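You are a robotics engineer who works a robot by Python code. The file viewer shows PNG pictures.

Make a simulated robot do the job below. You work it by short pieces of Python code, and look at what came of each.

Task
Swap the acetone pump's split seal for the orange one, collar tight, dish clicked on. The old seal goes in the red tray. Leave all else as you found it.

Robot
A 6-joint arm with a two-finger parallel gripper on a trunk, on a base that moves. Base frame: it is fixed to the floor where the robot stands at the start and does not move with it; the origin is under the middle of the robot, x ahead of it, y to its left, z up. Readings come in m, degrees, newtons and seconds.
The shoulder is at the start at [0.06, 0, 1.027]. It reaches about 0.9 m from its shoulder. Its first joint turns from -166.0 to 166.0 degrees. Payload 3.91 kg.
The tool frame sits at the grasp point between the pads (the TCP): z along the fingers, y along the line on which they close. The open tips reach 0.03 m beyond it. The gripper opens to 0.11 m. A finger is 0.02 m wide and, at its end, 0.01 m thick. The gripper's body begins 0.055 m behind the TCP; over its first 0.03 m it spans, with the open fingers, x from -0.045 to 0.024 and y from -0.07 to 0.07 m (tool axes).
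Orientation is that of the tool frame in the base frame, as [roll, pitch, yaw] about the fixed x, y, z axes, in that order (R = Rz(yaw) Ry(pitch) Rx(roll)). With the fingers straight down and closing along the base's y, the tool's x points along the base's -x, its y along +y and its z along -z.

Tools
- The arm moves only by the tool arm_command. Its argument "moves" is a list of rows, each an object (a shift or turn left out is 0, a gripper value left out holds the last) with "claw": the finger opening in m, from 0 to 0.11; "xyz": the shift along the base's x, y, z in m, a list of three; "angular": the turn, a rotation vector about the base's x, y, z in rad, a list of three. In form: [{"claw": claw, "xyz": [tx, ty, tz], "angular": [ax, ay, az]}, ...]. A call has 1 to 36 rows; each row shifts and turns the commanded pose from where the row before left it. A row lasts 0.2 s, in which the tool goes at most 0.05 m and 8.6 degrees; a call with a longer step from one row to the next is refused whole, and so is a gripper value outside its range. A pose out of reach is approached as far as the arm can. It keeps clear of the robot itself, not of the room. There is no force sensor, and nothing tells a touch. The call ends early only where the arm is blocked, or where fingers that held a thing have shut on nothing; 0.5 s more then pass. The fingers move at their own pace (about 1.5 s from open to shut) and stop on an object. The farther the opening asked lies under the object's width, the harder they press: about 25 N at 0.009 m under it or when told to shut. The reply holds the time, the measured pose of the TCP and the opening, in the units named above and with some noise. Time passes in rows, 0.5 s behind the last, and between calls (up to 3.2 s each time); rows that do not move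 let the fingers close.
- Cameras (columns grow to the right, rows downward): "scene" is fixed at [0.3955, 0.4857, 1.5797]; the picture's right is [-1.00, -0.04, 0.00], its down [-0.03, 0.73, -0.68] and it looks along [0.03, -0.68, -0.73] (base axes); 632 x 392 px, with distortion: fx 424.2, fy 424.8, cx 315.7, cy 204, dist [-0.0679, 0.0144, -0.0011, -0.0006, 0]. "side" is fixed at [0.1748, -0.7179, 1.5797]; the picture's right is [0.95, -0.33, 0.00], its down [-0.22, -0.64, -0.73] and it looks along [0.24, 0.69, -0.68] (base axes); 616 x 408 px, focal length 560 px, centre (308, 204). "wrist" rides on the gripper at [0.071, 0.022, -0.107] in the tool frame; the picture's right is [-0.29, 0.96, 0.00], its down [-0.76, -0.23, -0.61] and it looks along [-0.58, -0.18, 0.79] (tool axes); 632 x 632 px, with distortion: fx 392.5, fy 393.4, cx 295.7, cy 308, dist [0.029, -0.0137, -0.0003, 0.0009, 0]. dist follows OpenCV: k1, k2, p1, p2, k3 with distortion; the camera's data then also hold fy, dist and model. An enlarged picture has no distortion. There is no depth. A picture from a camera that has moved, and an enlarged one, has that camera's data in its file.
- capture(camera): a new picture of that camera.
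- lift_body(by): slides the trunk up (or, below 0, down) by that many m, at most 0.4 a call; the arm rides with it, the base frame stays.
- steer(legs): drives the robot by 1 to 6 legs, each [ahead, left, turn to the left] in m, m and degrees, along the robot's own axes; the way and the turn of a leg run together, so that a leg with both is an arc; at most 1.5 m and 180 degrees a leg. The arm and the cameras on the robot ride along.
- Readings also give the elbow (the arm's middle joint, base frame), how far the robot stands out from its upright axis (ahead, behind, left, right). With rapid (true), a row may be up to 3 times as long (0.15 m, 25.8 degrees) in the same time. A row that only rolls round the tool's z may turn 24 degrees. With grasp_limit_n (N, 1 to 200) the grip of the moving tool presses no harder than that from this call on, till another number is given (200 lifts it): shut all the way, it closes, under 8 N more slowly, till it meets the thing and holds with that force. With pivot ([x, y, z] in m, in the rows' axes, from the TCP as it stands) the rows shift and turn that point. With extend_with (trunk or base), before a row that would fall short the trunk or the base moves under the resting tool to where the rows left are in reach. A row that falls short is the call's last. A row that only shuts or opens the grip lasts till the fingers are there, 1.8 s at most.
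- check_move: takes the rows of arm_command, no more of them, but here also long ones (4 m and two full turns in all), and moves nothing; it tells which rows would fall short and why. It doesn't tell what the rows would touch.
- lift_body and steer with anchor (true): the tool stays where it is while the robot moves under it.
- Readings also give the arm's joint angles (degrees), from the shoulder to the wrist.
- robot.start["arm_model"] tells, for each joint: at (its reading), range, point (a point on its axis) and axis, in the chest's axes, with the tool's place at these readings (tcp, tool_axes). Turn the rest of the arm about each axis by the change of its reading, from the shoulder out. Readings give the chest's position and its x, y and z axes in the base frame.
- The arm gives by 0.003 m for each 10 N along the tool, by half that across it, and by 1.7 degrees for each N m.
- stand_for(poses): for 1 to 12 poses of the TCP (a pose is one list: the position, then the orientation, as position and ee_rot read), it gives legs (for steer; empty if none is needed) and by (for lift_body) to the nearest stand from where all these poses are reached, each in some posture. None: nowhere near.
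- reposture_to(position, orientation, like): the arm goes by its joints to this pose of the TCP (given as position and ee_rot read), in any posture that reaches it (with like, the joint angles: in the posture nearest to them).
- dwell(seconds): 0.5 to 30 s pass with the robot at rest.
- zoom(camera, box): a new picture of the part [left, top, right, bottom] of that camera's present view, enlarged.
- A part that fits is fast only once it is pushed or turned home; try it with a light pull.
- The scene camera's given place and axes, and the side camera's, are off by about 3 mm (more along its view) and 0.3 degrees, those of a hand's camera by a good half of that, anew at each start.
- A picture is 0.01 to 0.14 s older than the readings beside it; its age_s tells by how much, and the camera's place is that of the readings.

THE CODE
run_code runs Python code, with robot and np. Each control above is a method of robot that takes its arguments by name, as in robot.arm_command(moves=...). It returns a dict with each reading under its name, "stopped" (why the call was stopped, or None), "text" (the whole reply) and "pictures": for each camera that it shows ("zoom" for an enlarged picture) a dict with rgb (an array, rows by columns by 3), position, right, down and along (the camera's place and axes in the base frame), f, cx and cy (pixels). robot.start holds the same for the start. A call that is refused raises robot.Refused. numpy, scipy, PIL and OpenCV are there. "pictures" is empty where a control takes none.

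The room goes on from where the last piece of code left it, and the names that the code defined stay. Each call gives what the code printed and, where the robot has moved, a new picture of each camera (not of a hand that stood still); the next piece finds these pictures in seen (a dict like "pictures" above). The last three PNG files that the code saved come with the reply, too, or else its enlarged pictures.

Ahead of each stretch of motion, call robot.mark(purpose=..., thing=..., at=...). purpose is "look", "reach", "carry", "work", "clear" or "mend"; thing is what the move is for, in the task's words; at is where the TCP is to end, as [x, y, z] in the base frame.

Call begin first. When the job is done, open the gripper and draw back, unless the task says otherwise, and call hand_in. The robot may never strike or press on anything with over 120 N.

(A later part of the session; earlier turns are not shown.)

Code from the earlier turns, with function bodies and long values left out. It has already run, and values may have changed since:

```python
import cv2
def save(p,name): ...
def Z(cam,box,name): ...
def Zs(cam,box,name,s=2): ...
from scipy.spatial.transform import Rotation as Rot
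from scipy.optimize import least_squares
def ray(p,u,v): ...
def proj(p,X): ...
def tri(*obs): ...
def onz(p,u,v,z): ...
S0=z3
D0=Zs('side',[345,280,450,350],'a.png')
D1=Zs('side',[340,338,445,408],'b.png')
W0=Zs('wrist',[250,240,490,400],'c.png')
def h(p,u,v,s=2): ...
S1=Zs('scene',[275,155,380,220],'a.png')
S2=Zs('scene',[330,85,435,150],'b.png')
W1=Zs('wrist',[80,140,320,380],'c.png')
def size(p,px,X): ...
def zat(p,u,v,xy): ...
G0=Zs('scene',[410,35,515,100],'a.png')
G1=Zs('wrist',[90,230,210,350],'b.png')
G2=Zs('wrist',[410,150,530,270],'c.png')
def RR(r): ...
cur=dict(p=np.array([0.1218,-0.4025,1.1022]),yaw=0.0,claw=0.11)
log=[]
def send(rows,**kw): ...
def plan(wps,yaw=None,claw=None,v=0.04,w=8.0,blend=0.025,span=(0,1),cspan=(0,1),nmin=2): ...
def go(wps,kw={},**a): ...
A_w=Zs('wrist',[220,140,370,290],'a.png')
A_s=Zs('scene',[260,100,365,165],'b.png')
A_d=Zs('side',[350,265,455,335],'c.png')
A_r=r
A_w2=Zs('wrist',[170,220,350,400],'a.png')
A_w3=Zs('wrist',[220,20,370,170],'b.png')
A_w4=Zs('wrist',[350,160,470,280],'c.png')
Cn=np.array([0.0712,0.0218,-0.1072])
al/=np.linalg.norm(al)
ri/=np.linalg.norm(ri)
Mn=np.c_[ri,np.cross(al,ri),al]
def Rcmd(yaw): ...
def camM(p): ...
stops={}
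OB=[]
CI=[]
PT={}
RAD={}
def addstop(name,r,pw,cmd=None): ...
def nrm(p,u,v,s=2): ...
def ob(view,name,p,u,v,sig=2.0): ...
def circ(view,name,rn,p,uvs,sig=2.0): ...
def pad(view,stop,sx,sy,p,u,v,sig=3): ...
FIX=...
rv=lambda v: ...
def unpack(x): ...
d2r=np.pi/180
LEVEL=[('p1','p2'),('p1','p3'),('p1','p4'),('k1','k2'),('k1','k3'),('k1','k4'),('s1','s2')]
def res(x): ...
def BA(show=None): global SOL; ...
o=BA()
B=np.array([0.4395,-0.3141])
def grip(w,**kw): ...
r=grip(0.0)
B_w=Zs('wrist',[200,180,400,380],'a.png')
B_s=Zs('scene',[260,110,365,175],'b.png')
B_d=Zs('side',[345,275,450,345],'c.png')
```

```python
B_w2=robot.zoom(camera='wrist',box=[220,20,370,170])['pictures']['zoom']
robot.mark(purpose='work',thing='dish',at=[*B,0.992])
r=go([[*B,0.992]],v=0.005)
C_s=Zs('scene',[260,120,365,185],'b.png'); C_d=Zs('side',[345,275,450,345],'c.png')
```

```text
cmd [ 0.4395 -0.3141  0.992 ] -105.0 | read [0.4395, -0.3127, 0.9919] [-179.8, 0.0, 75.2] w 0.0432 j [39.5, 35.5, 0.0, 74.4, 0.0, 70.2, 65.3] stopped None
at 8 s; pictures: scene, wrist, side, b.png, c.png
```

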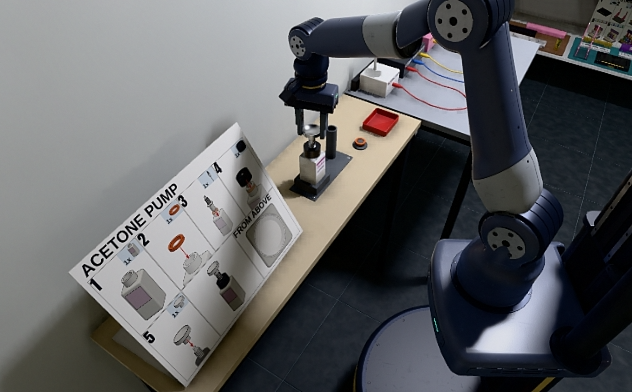

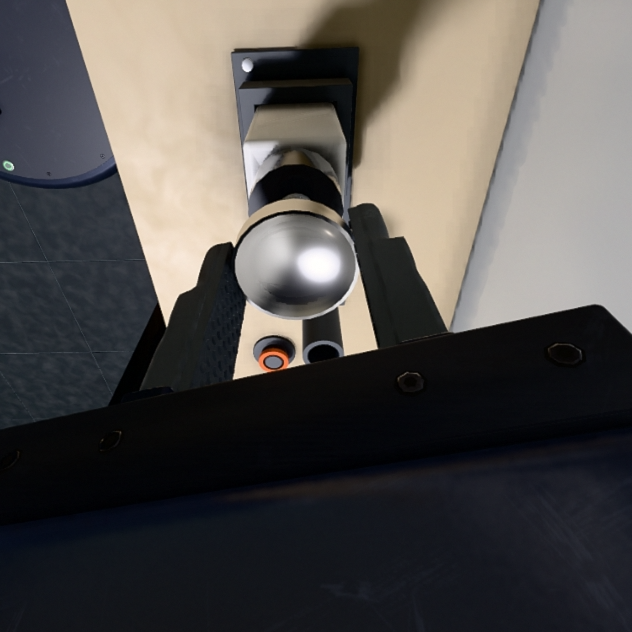

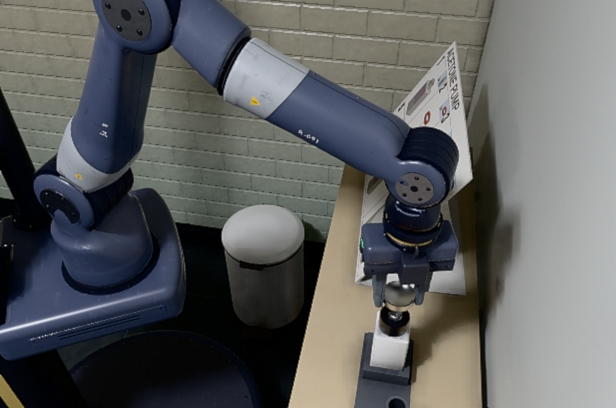

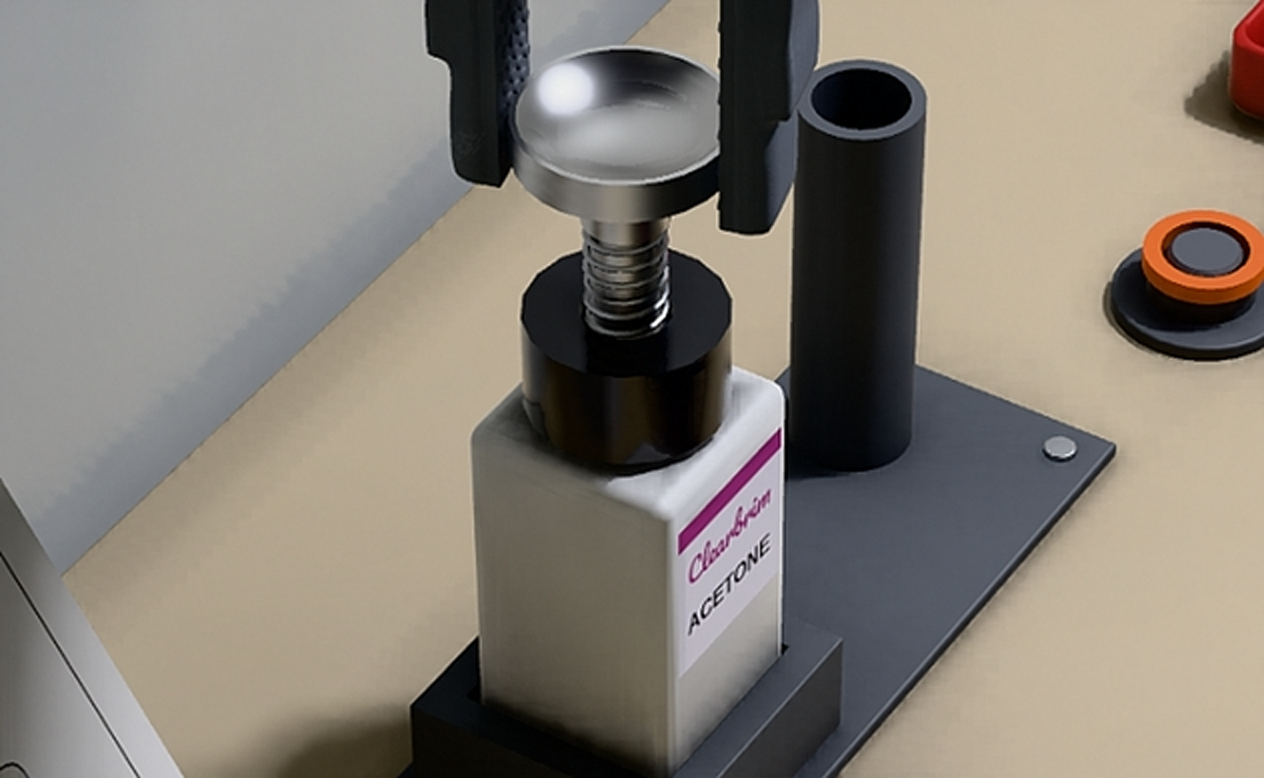

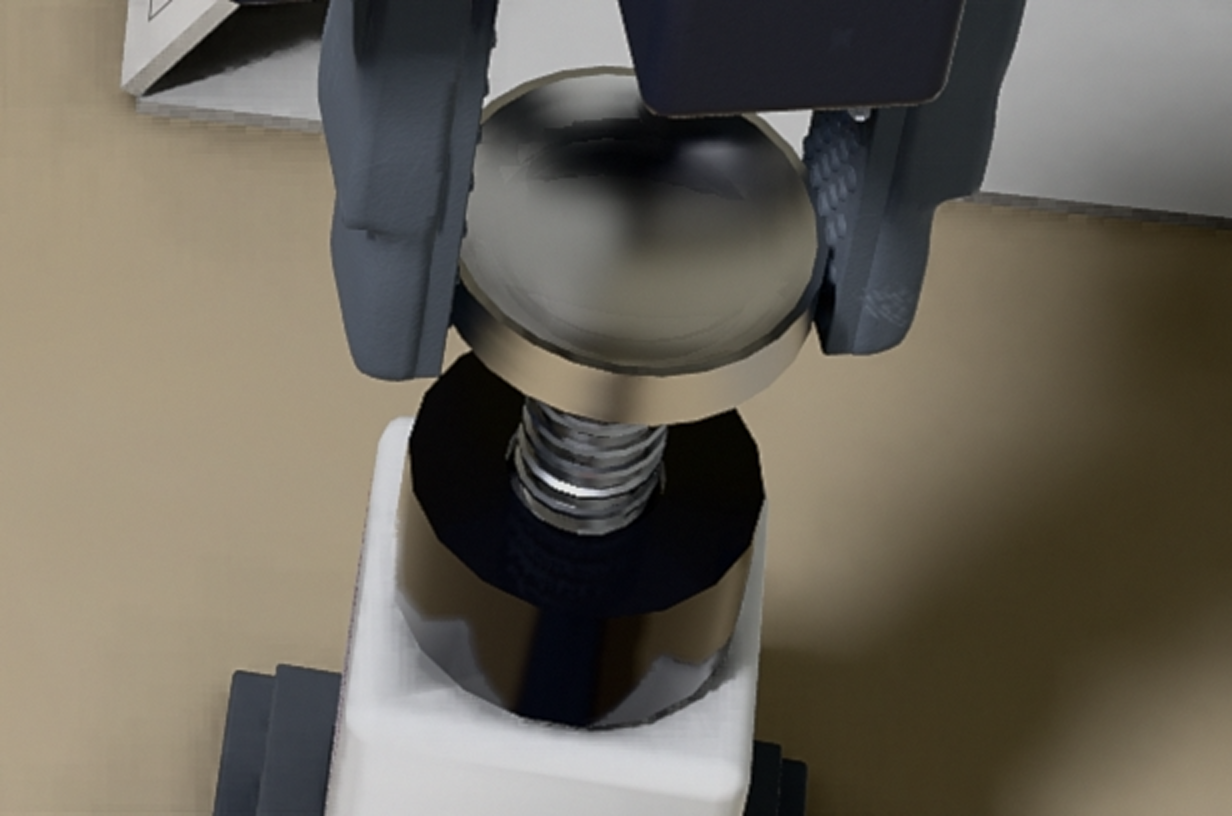

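```python
def cray(view,p,u,v):
    c,M,fs=SOL['cams'][view]; d=M@np.r_[nrm(p,u,v)/fs,1]; return c,d/np.linalg.norm(d)
def cz(view,p,u,v,z):
    c,d=cray(view,p,u,v); return c+d*(z-c[2])/d[2]
def cproj(view,p,X):
    c,M,fs=SOL['cams'][view]; q=(np.atleast_2d(X)-c)@M; return (q[:,:2]/q[:,2:]*fs*p['f']+[p['cx'],p['cy']]+.5)*2-.5
def ctri(*obs):
    A=np.zeros((3,3));b=np.zeros(3);rs=[cray(*o) for o in obs]
    for o,d in rs:
        M=np.eye(3)-np.outer(d,d);A+=M;b+=M@o
    X=np.linalg.solve(A,b); return X.round(4),[round(float(np.linalg.norm(np.cross(X-o,d))),4) for o,d in rs]
pt=SOL['pt']; tv=pt['p3']-pt['p1']; tv[2]=0; tv/=np.linalg.norm(tv); nv=np.array([tv[1],-tv[0],0]); K=np.mean([pt[k] for k in('k1','k2','k3','k4')],0)
nt=lambda X:(np.array([(X-K)@nv,(X-K)@tv])*1e3).round(1)
print(tv,nv,K)
for uv in [(301,716),(944,695)]: print('inner',nt(cz('A',A_w3,*uv,0.8296)))
for uv in [(354,321),(746,388)]: print('inner side',nt(cz('side',D1,*uv,0.8296)))
for uv in [(359,305),(739,376),(550,352)]: print('bottle side',nt(cz('side',D1,*uv,0.8296)))
for z in (.875,.88):
  for uv in [(250,965),(987,945)]: print('bottle',z,nt(cz('A',A_w3,*uv,z)))
print(ctri(('scene',B_s,623,491),('side',B_d,579,546)),ctri(('scene',C_s,627,310),('side',C_d,587,472)))
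print(log[-2][1]['text']);print(log[-1][1]['text'])
C_w=Zs('wrist',[220,20,370,170],'a.png'); C_d2=Zs('side',[340,325,445,395],'b.png'); C_s2=Zs('scene',[150,310,240,375],'c.png')
```

```text
[0.49740984 0.86751568 0.        ] [ 0.86751568 -0.49740984  0.        ] [ 0.43944652 -0.31348721  0.82963765]
inner [-25.5  25.2]
inner [25.1 25.1]
inner side [-25.  -25.3]
inner side [ 25.2 -25.4]
bottle side [-24.6 -22.9]
bottle side [ 24.2 -23.9]
bottle side [  0.2 -25. ]
bottle 0.875 [-25.8  18. ]
bottle 0.875 [25.3 17.7]
bottle 0.88 [-25.2  19.2]
bottle 0.88 [24.9 19. ]
(array([ 0.4399, -0.3141,  0.9129]), [0.0001, 0.0001]) (array([ 0.439 , -0.3143,  0.9287]), [0.0001, 0.0001])
clock: 6.8
position: [0.4403, -0.3126, 0.9773]
ee_rot: [-179.7, 0.0, 75.0]
grip_width: 0.0432
joint angles: [39.4, 36.7, 0.0, 75.5, -0.1, 68.0, 65.4]
elbow: [0.2101, -0.1219, 1.3373]
joints allow a turn about the tool's z of: [100.0, -230.0]
trunk travel left (down, up): [-0.467, 0.123]
robot x, y, heading: [-0.0015, -0.0043, -0.1]
stands out: [0.504, 0.296, 0.296, 0.368]
chest position: [0.0009, -0.0008, 1.0264]
chest axes: [[1.0, 0.0, -0.0006], [0.0, 1.0, 0.0003], [0.0006, -0.0003, 1.0]]
clock: 8.3
position: [0.4395, -0.3127, 0.9919]
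ee_rot: [-179.8, 0.0, 75.2]
grip_width: 0.0432
joint angles: [39.5, 35.5, 0.0, 74.4, 0.0, 70.2, 65.3]
elbow: [0.2031, -0.1187, 1.3445]
joints allow a turn about the tool's z of: [100.0, -230.0]
trunk travel left (down, up): [-0.467, 0.123]
robot x, y, heading: [-0.0015, -0.0043, -0.1]
stands out: [0.504, 0.296, 0.296, 0.368]
chest position: [0.001, -0.0008, 1.0264]
chest axes: [[1.0, 0.0, -0.0006], [0.0, 1.0, 0.0003], [0.0006, -0.0003, 1.0]]
at 8 s; pictures: a.png, b.png, c.png
```

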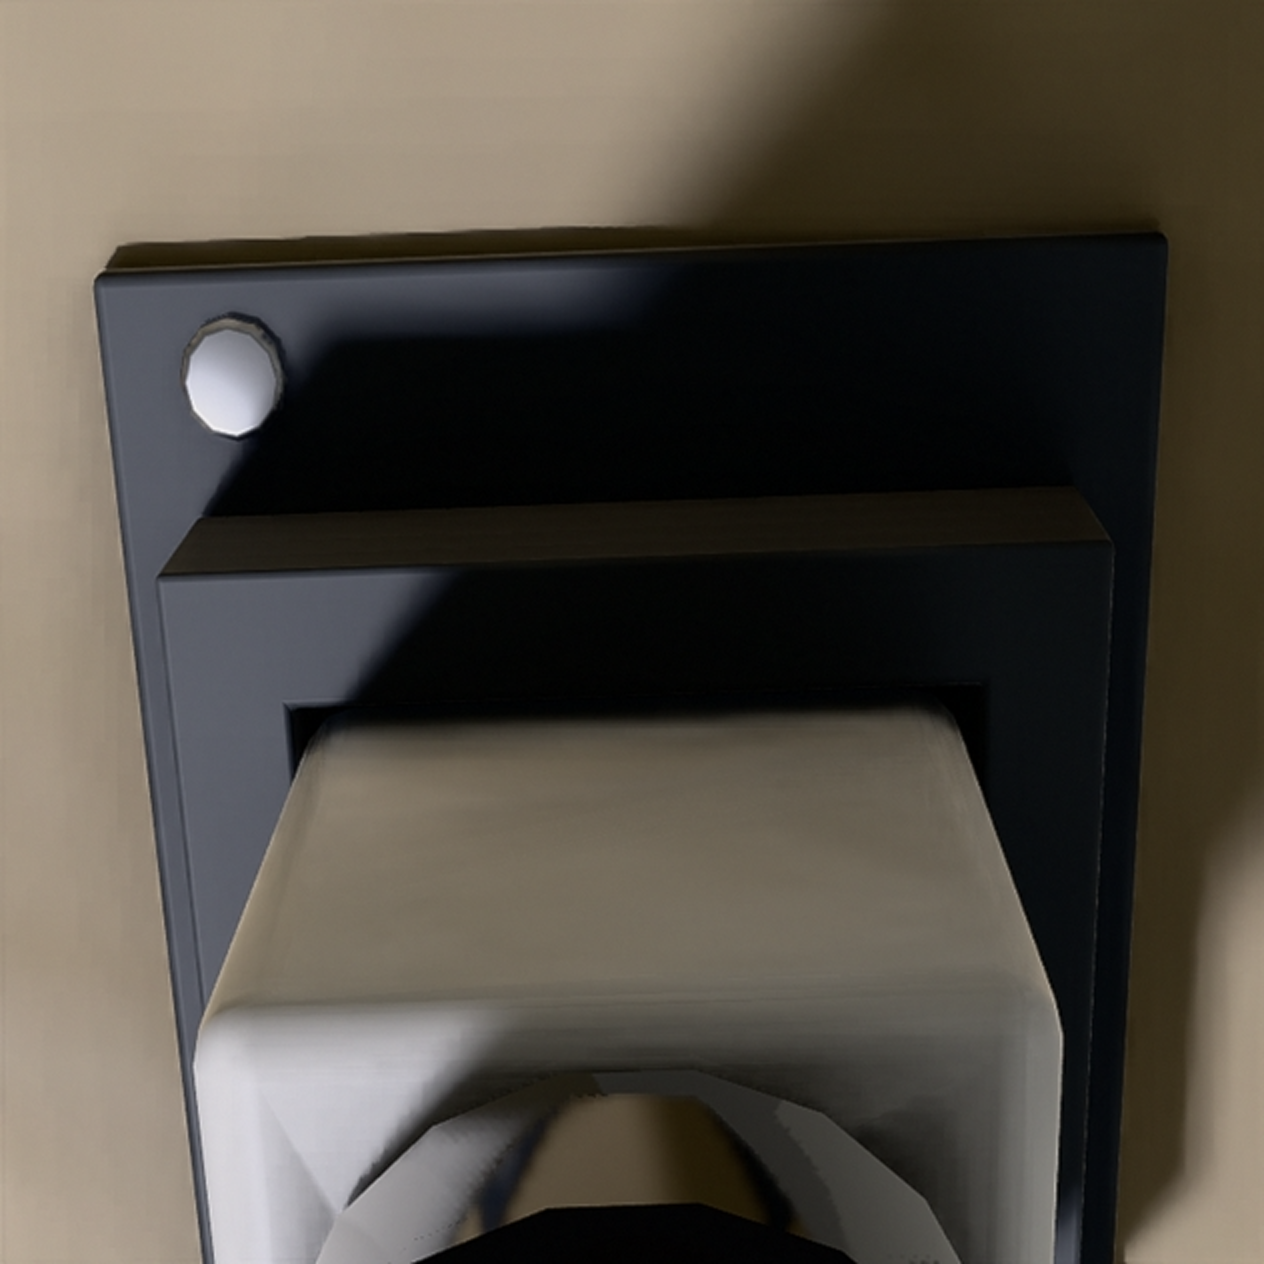

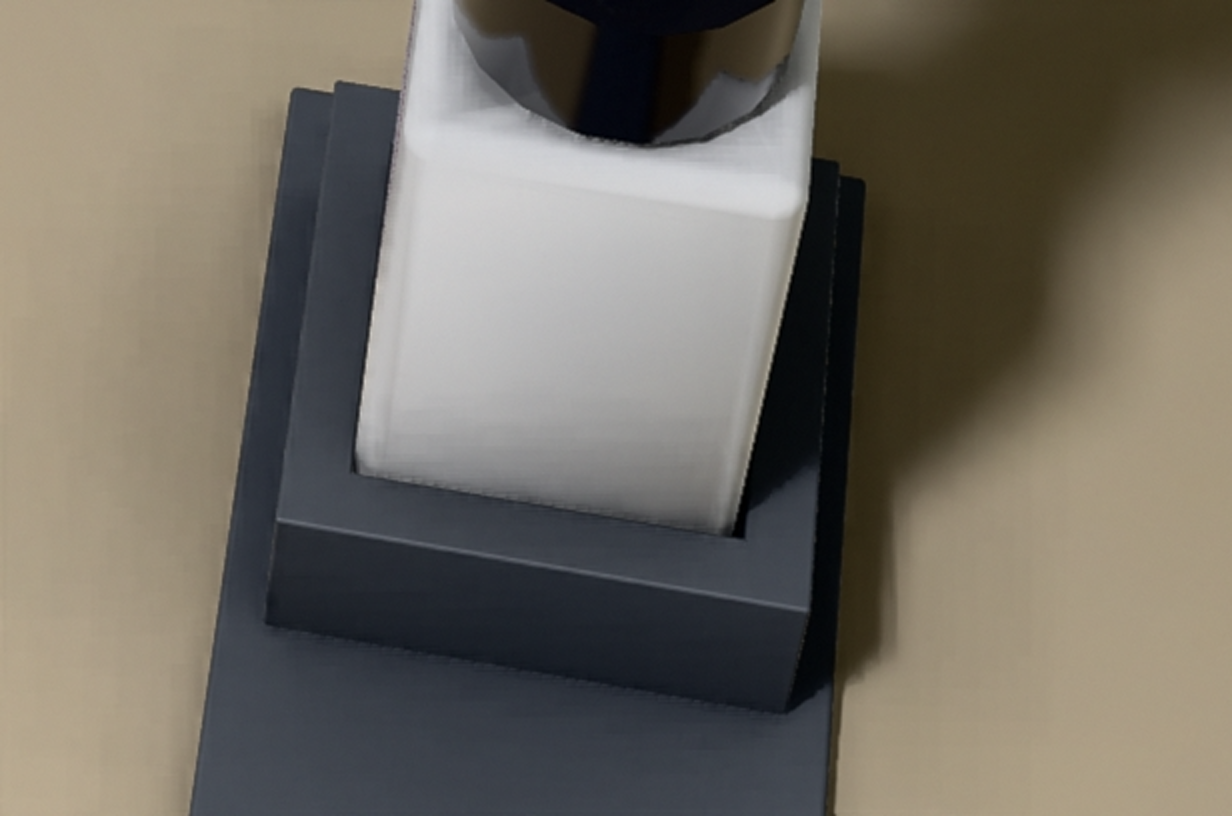

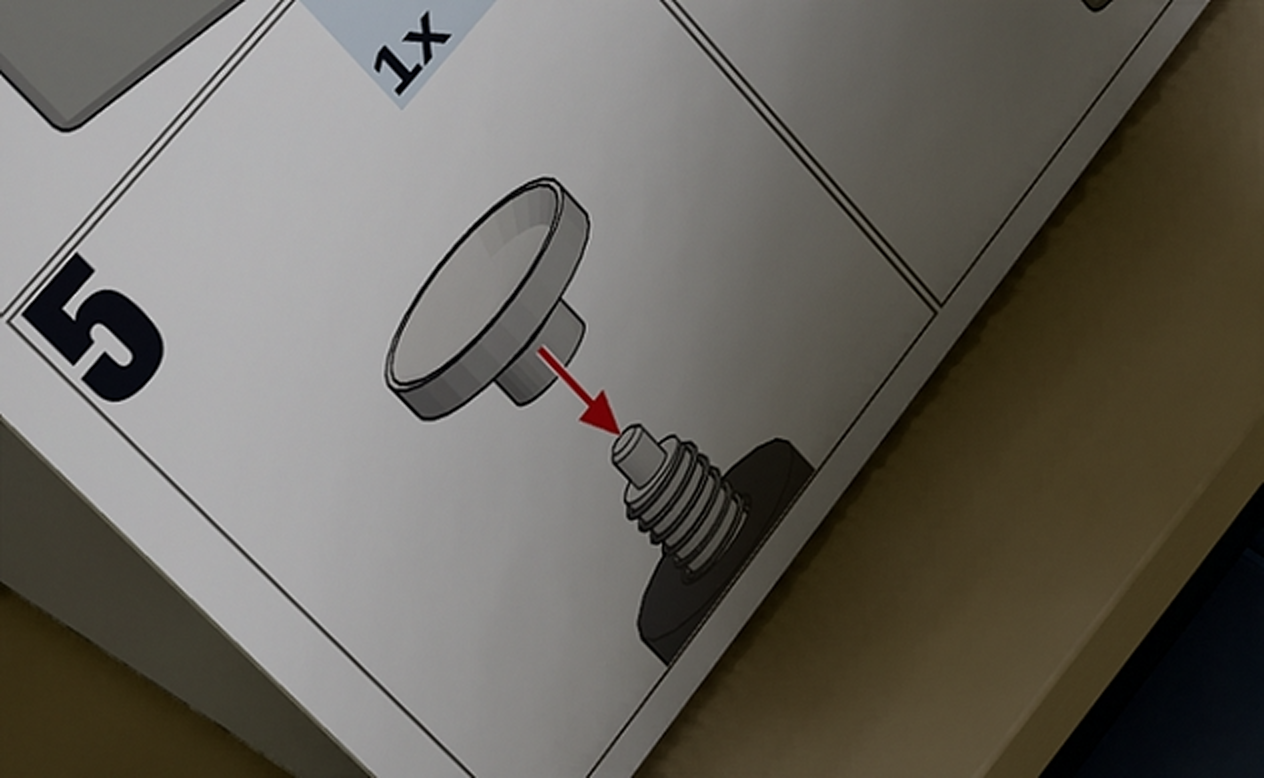

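```python
def lin(d,rot=(0,0,0),n=4,claw=None):
    sp=np.minimum(1,np.minimum((np.arange(n)+1)/2,(n-np.arange(n))/2)); sp/=sp.sum()
    rows=[dict(xyz=(np.array(d)*s).tolist(),angular=(np.array(rot)*s).tolist()) for s in sp]
    if claw is not None:
        for w in rows: w['claw']=claw
    return rows
d=-tv*0.0078+[0,0,-0.0148]
robot.mark(purpose='work',thing='dish',at=(cur['p']+d).tolist())
tilt=3.0*d2r
r=send(lin(-tv*0.002+[0,0,-0.011],nv*tilt*0.256,n=3)+lin(-tv*0.0058+[0,0,-0.0038],nv*tilt*0.744,n=4))
E_w=Zs('wrist',[200,40,400,240],'a.png');E_s=Zs('scene',[260,120,365,185],'b.png'); E_d=Zs('side',[345,275,450,345],'c.png')
```

```text
cmd [ 0.4356 -0.3209  0.9772] -105.0 | read [0.4349, -0.32, 0.978] [178.9, -3.0, 75.1] w 0.0432 j [41.8, 36.6, 0.0, 75.3, 3.4, 68.5, 61.8] stopped None
at 10 s; pictures: scene, wrist, side, a.png, b.png, c.png
```

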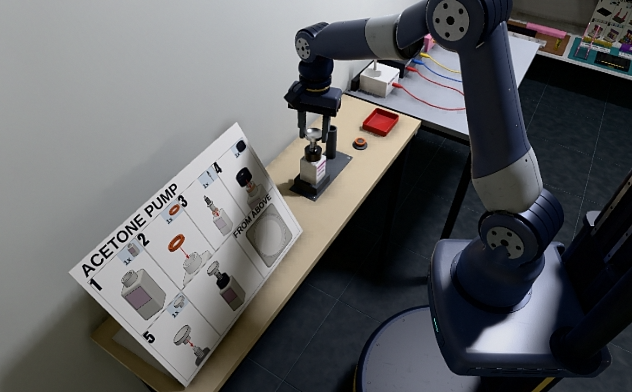

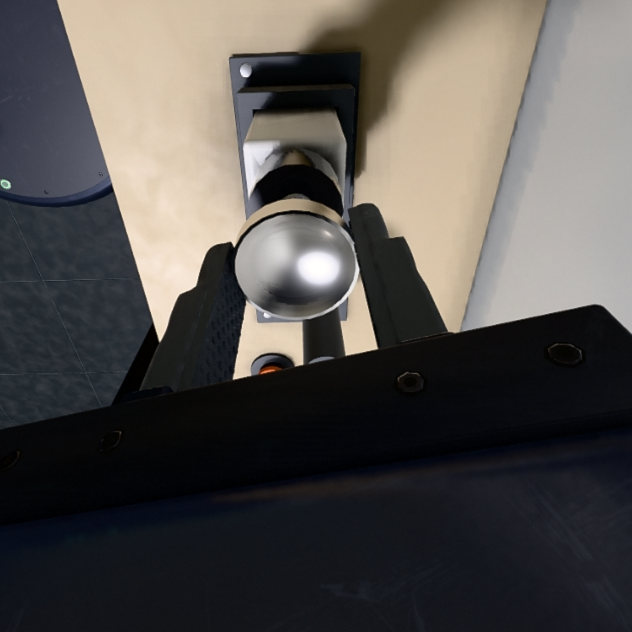

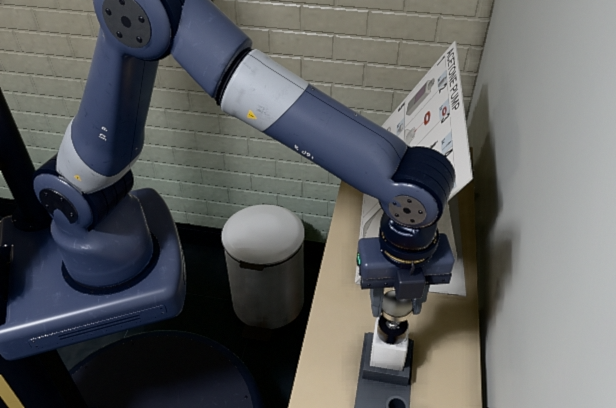

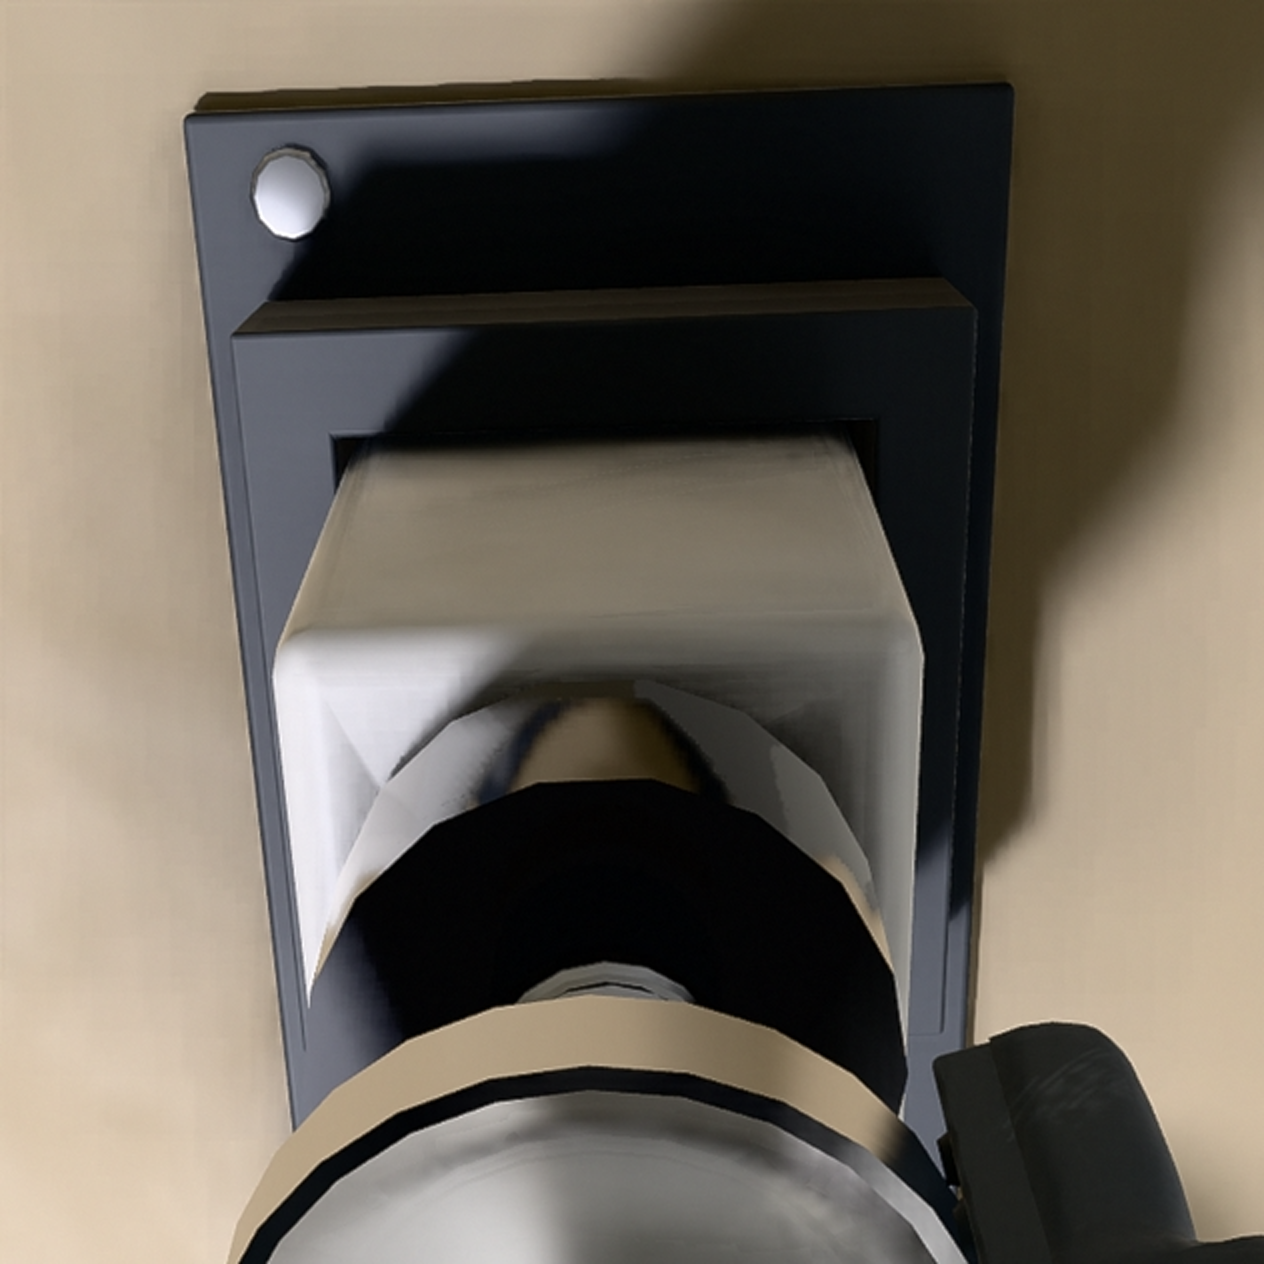

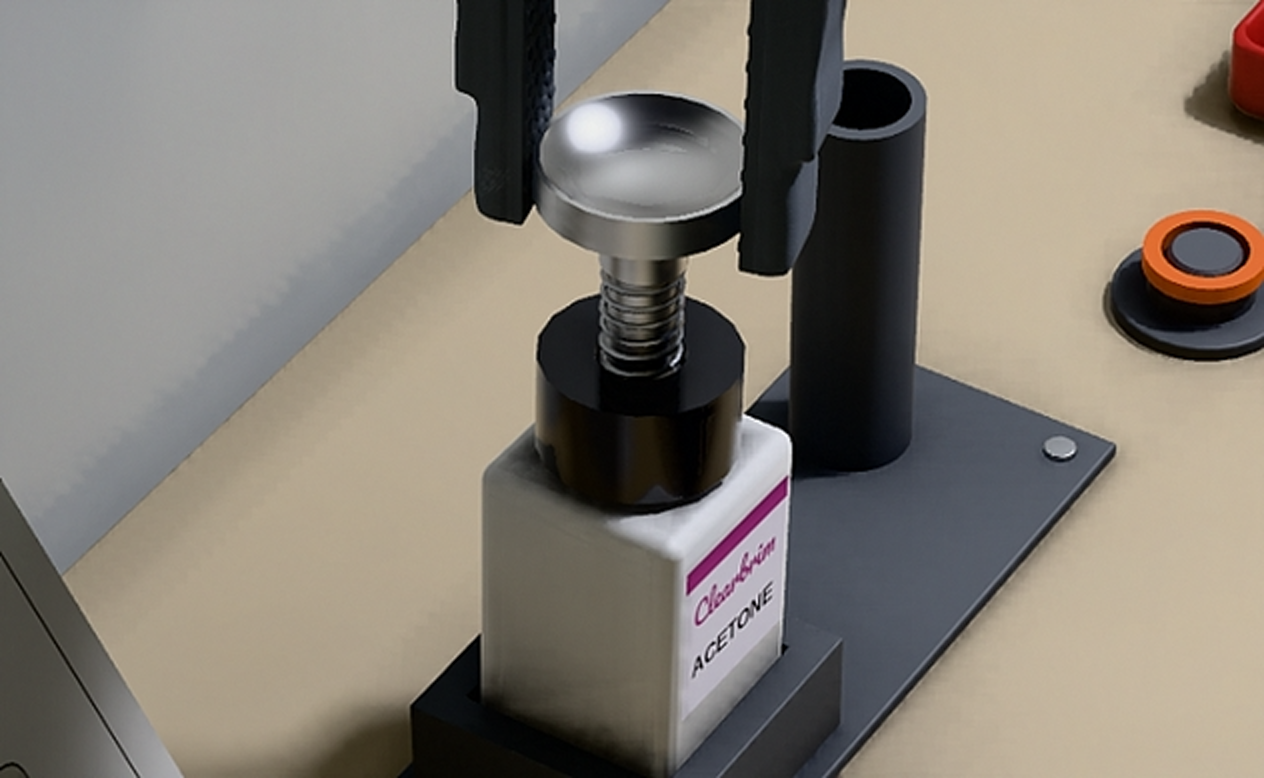

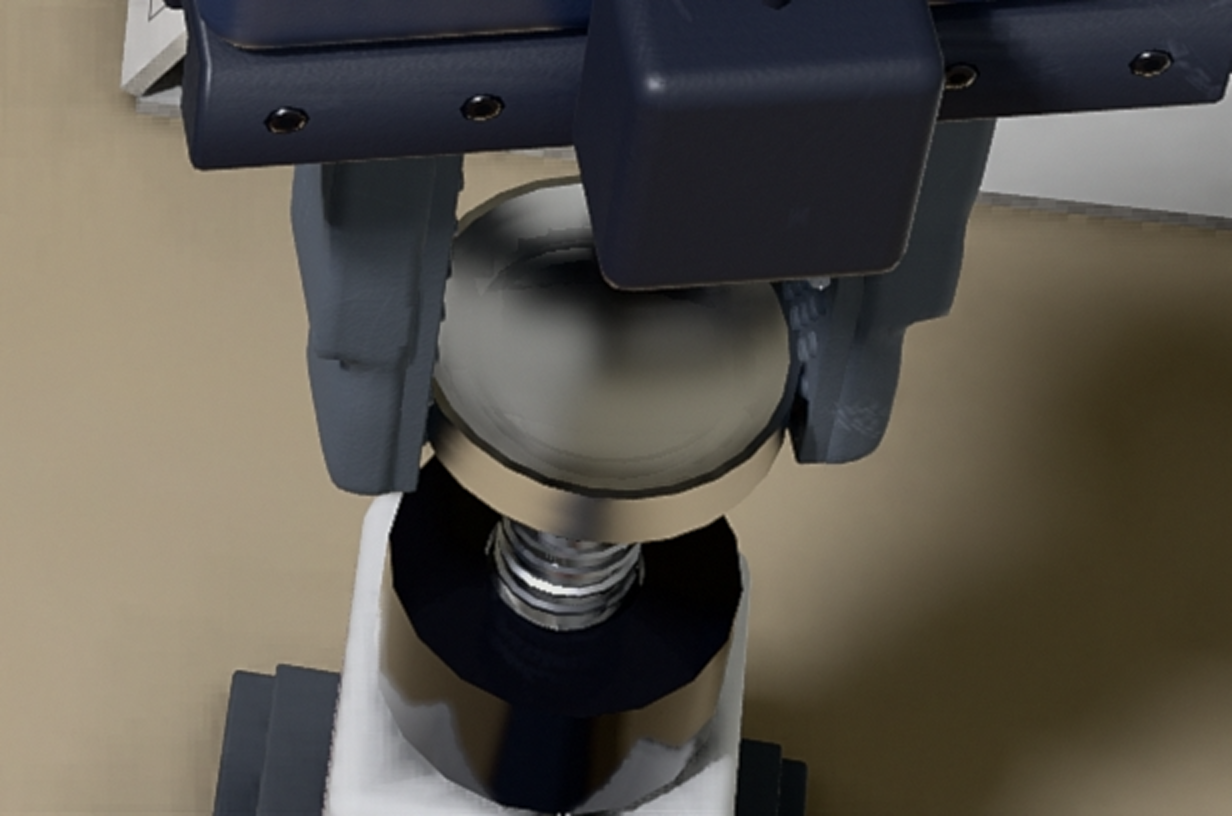

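```python
def track(p0,p1,u,v,r=40,R=110):
    a=cv2.resize(p0['rgb'],None,fx=2,fy=2,interpolation=cv2.INTER_CUBIC);b=cv2.resize(p1['rgb'],None,fx=2,fy=2,interpolation=cv2.INTER_CUBIC)
    t=a[v-r:v+r,u-r:u+r]; x0,y0=max(0,u-r-R),max(0,v-r-R)
    m=cv2.matchTemplate(b[y0:v+r+R,x0:u+r+R],t,cv2.TM_CCOEFF_NORMED);_,s,_,l=cv2.minMaxLoc(m);return l[0]+x0+r,l[1]+y0+r
def state(s,d):
    a=np.array(track(E_s,s,570,330))-[570,330]; b=np.array(track(E_d,d,715,650))-[715,650]
    X,e=ctri(('scene',s,*(a+[641,351])),('side',d,*(b+[565,569]))); print('collar',X,nt(X),e,'label px',np.array(track(E_s,s,730,620))-[730,620])
    a=np.array(track(E_s,s,575,220))-[575,220]; b=np.array(track(E_d,d,680,480))-[680,480]
    X,e=ctri(('scene',s,*(a+[650,156])),('side',d,*(b+[608,337]))); print('dish',X,nt(X),e)
state(E_s,E_d)
d=-tv*0.0035+[0,0,0.004]
robot.mark(purpose='work',thing='dish',at=(cur['p']+d).tolist())
r=send(lin(-tv*0.002+[0,0,0.0005],n=2)+lin(-tv*0.0015+[0,0,0.0035],n=3))
F_w=Zs('wrist',[200,40,400,240],'a.png');F_s=Zs('scene',[260,120,365,185],'b.png'); F_d=Zs('side',[345,275,450,345],'c.png')
state(F_s,F_d)
```

```text
collar [ 0.4362 -0.3179  0.915 ] [-0.6 -5.4] [0.0001, 0.0001] label px [0 0]
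dish [ 0.4348 -0.3196  0.9635] [-1.  -7.6] [0.0004, 0.0004]
cmd [ 0.4339 -0.3239  0.9812] -105.0 | read [0.4353, -0.3221, 0.9809] [179.2, -3.4, 75.2] w 0.0432 j [42.2, 36.7, 0.0, 74.7, 3.7, 69.4, 61.2] stopped None
collar [ 0.4355 -0.3192  0.9148] [-0.6 -6.9] [0.0001, 0.0001] label px [ 1 -1]
dish [ 0.4334 -0.3223  0.9656] [ -0.9 -10.7] [0.0003, 0.0003]
at 11 s; pictures: scene, wrist, side, a.png, b.png, c.png
```

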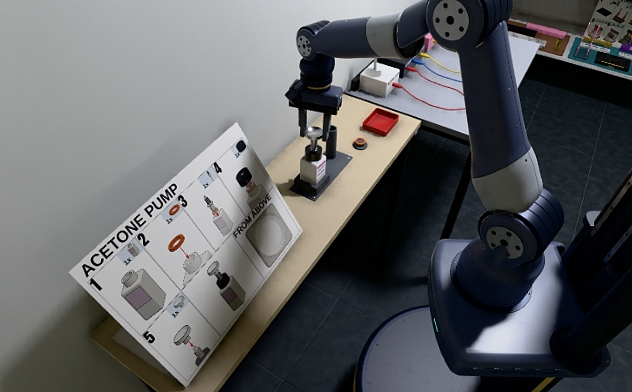

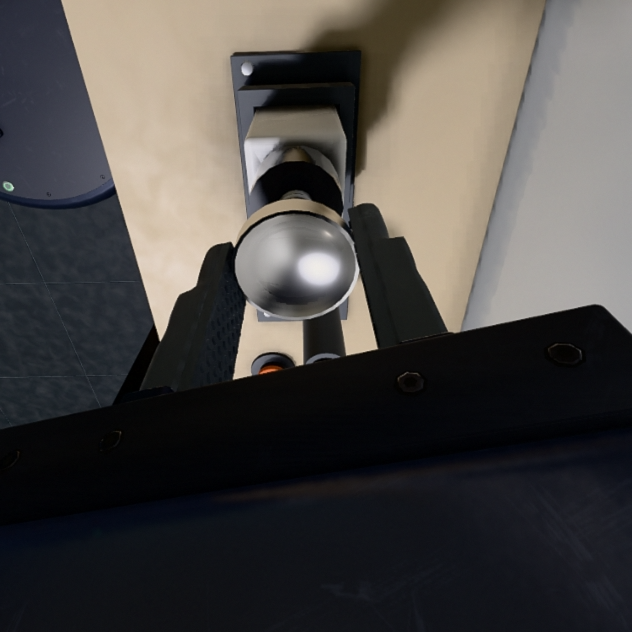

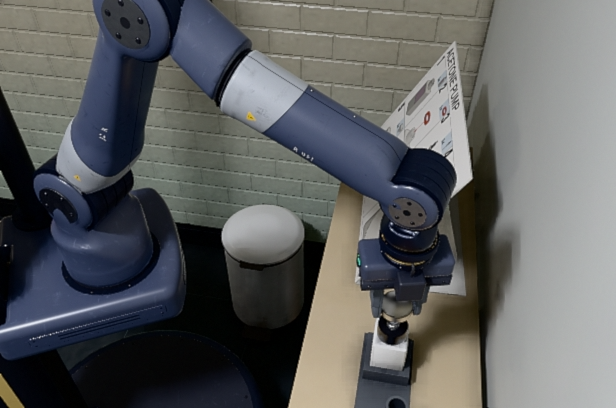

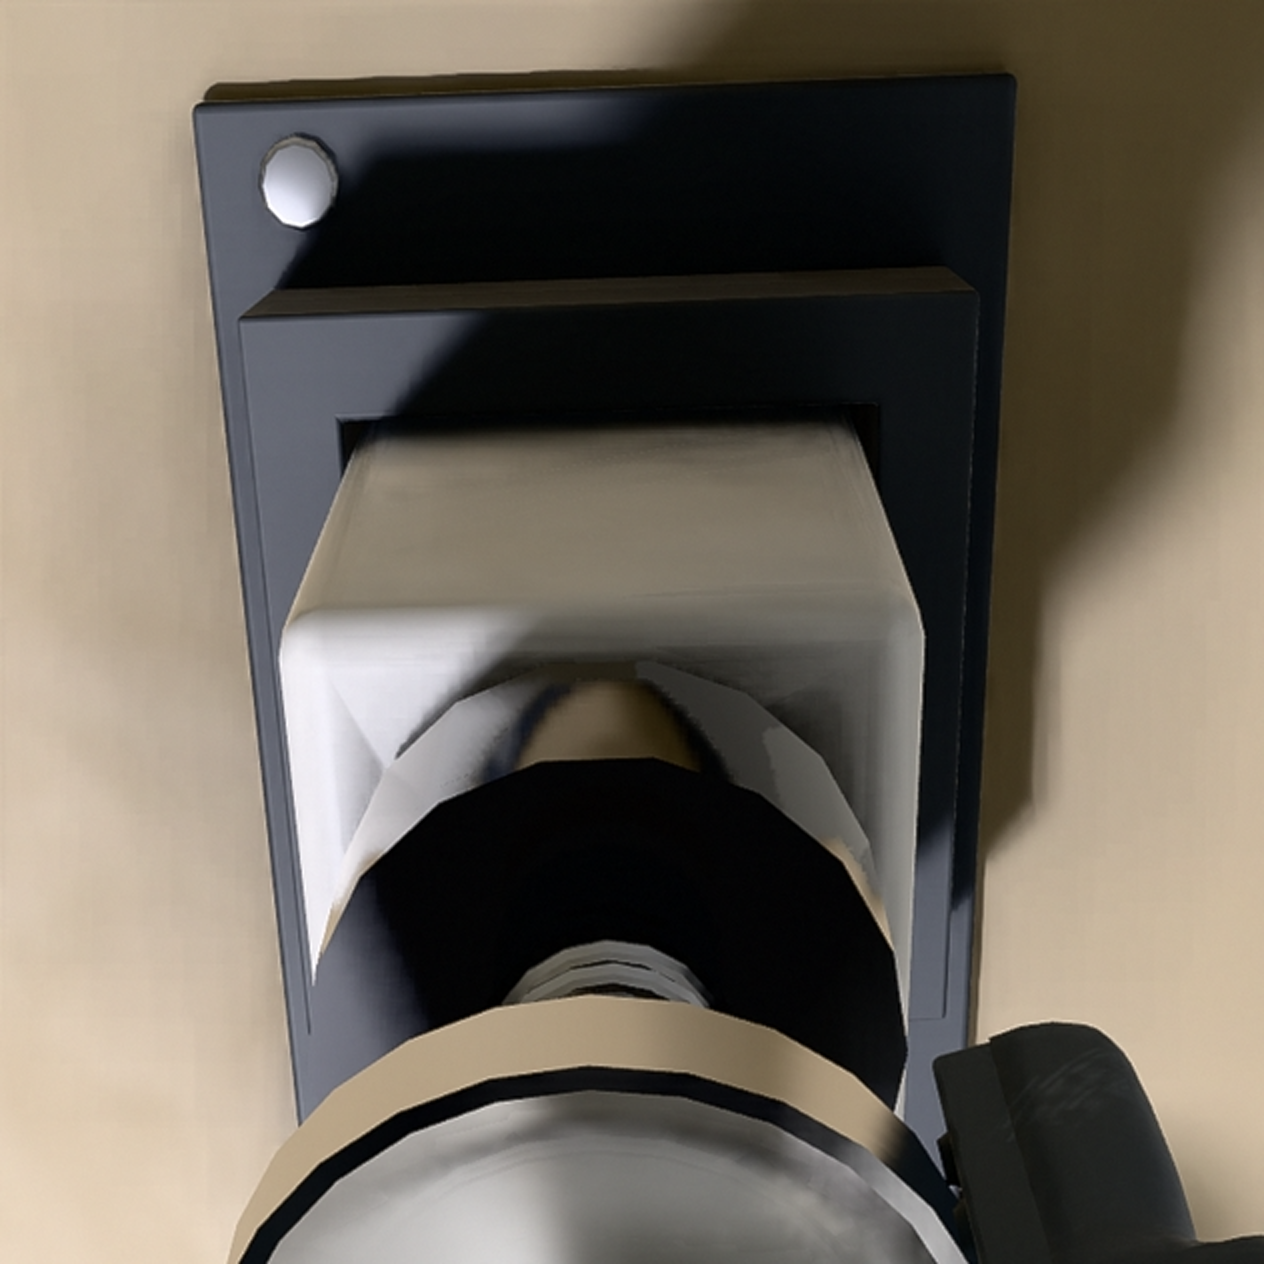

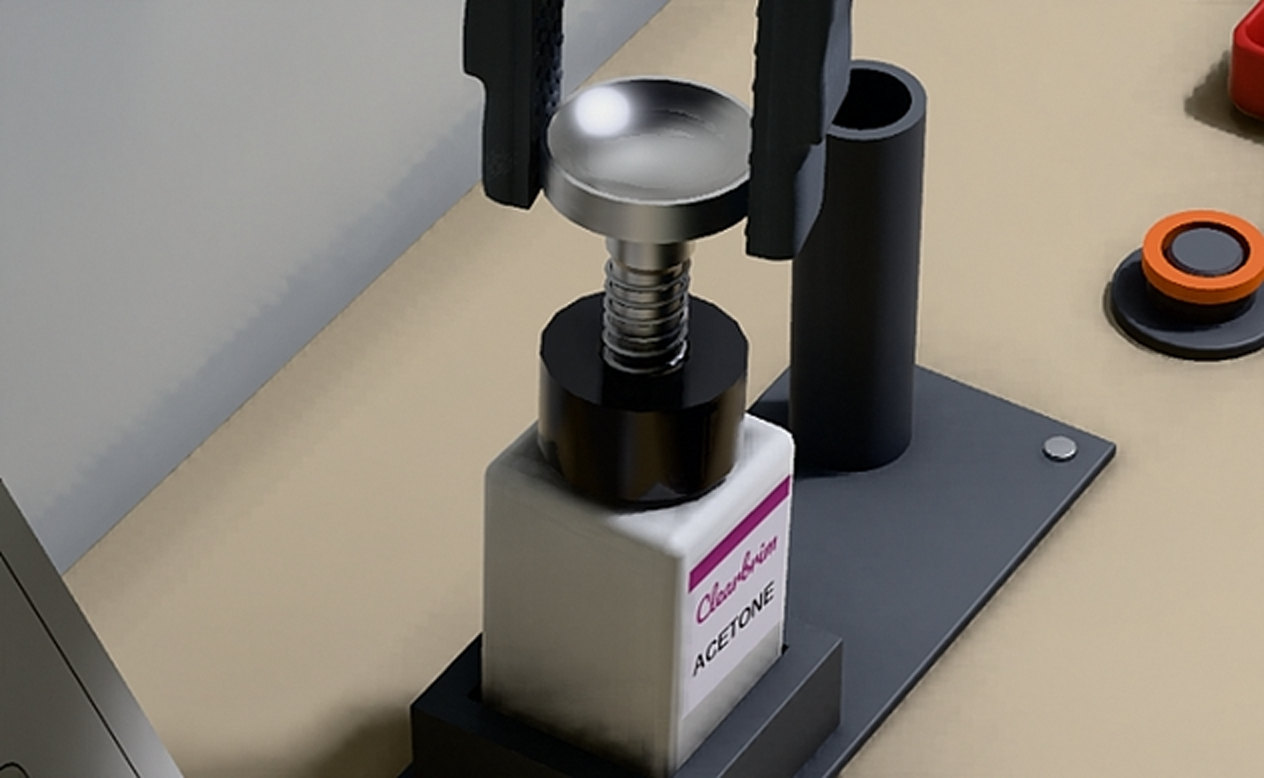

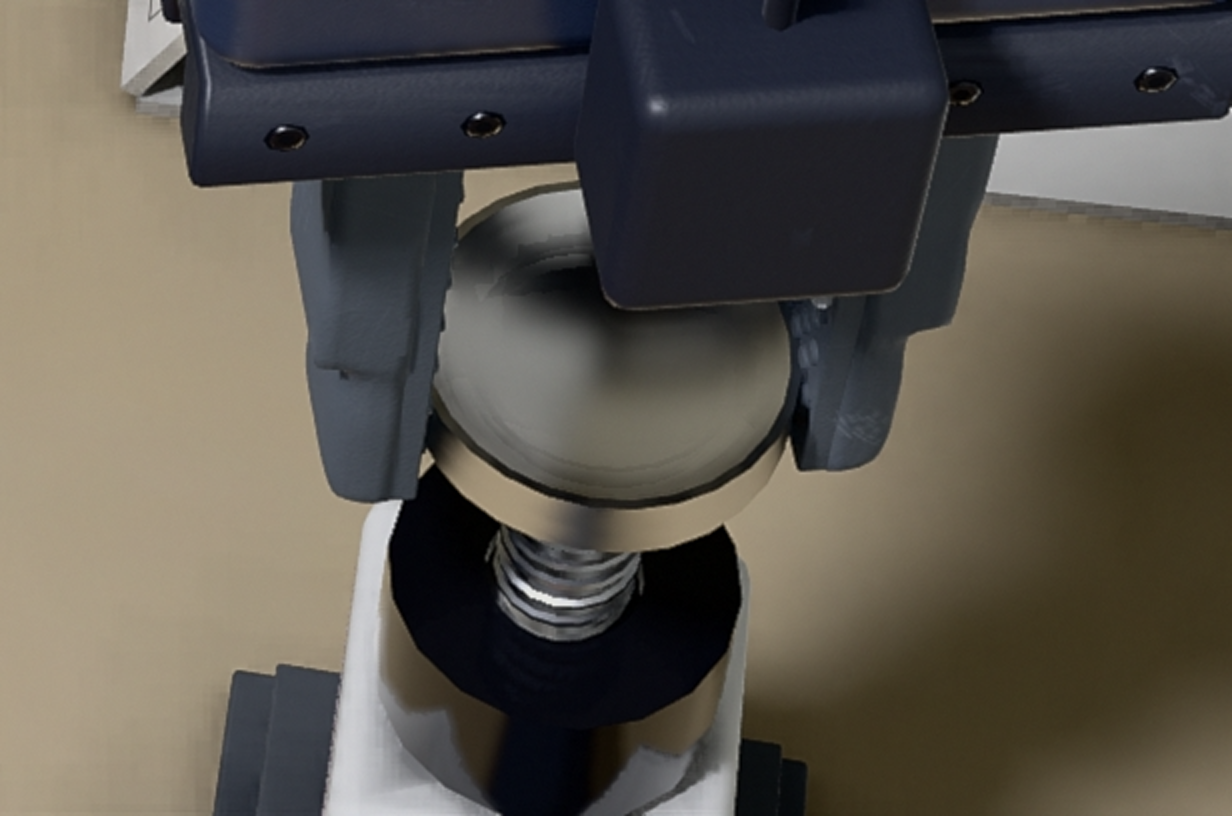

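```python
robot.mark(purpose='work',thing='dish',at=[*B,0.998])
rows=lin(tv*0.0005+[0,0,0.0015],n=1)+lin(tv*0.0108+[0,0,0.0],-nv*tilt,n=5)+lin([0,0,0.0153],n=4)
r=send(rows)
G_w=Zs('wrist',[200,40,400,240],'a.png');G_s=Zs('scene',[260,120,365,185],'b.png'); G_d=Zs('side',[345,275,450,345],'c.png')
state(G_s,G_d)
```

```text
cmd [ 0.4395 -0.3141  0.998 ] -105.0 | read [0.4386, -0.3131, 0.9992] [179.7, 0.0, 75.3] w 0.0432 j [39.6, 34.9, 0.0, 74.3, 0.1, 70.7, 65.1] stopped None
collar [ 0.4392 -0.3134  0.9132] [-0.3 -0. ] [0.0002, 0.0002] label px [-7 14]
dish [ 0.4353 -0.3351  0.9645] [  7.2 -20.8] [0.0044, 0.0044]
at 14 s; pictures: scene, wrist, side, a.png, b.png, c.png
```

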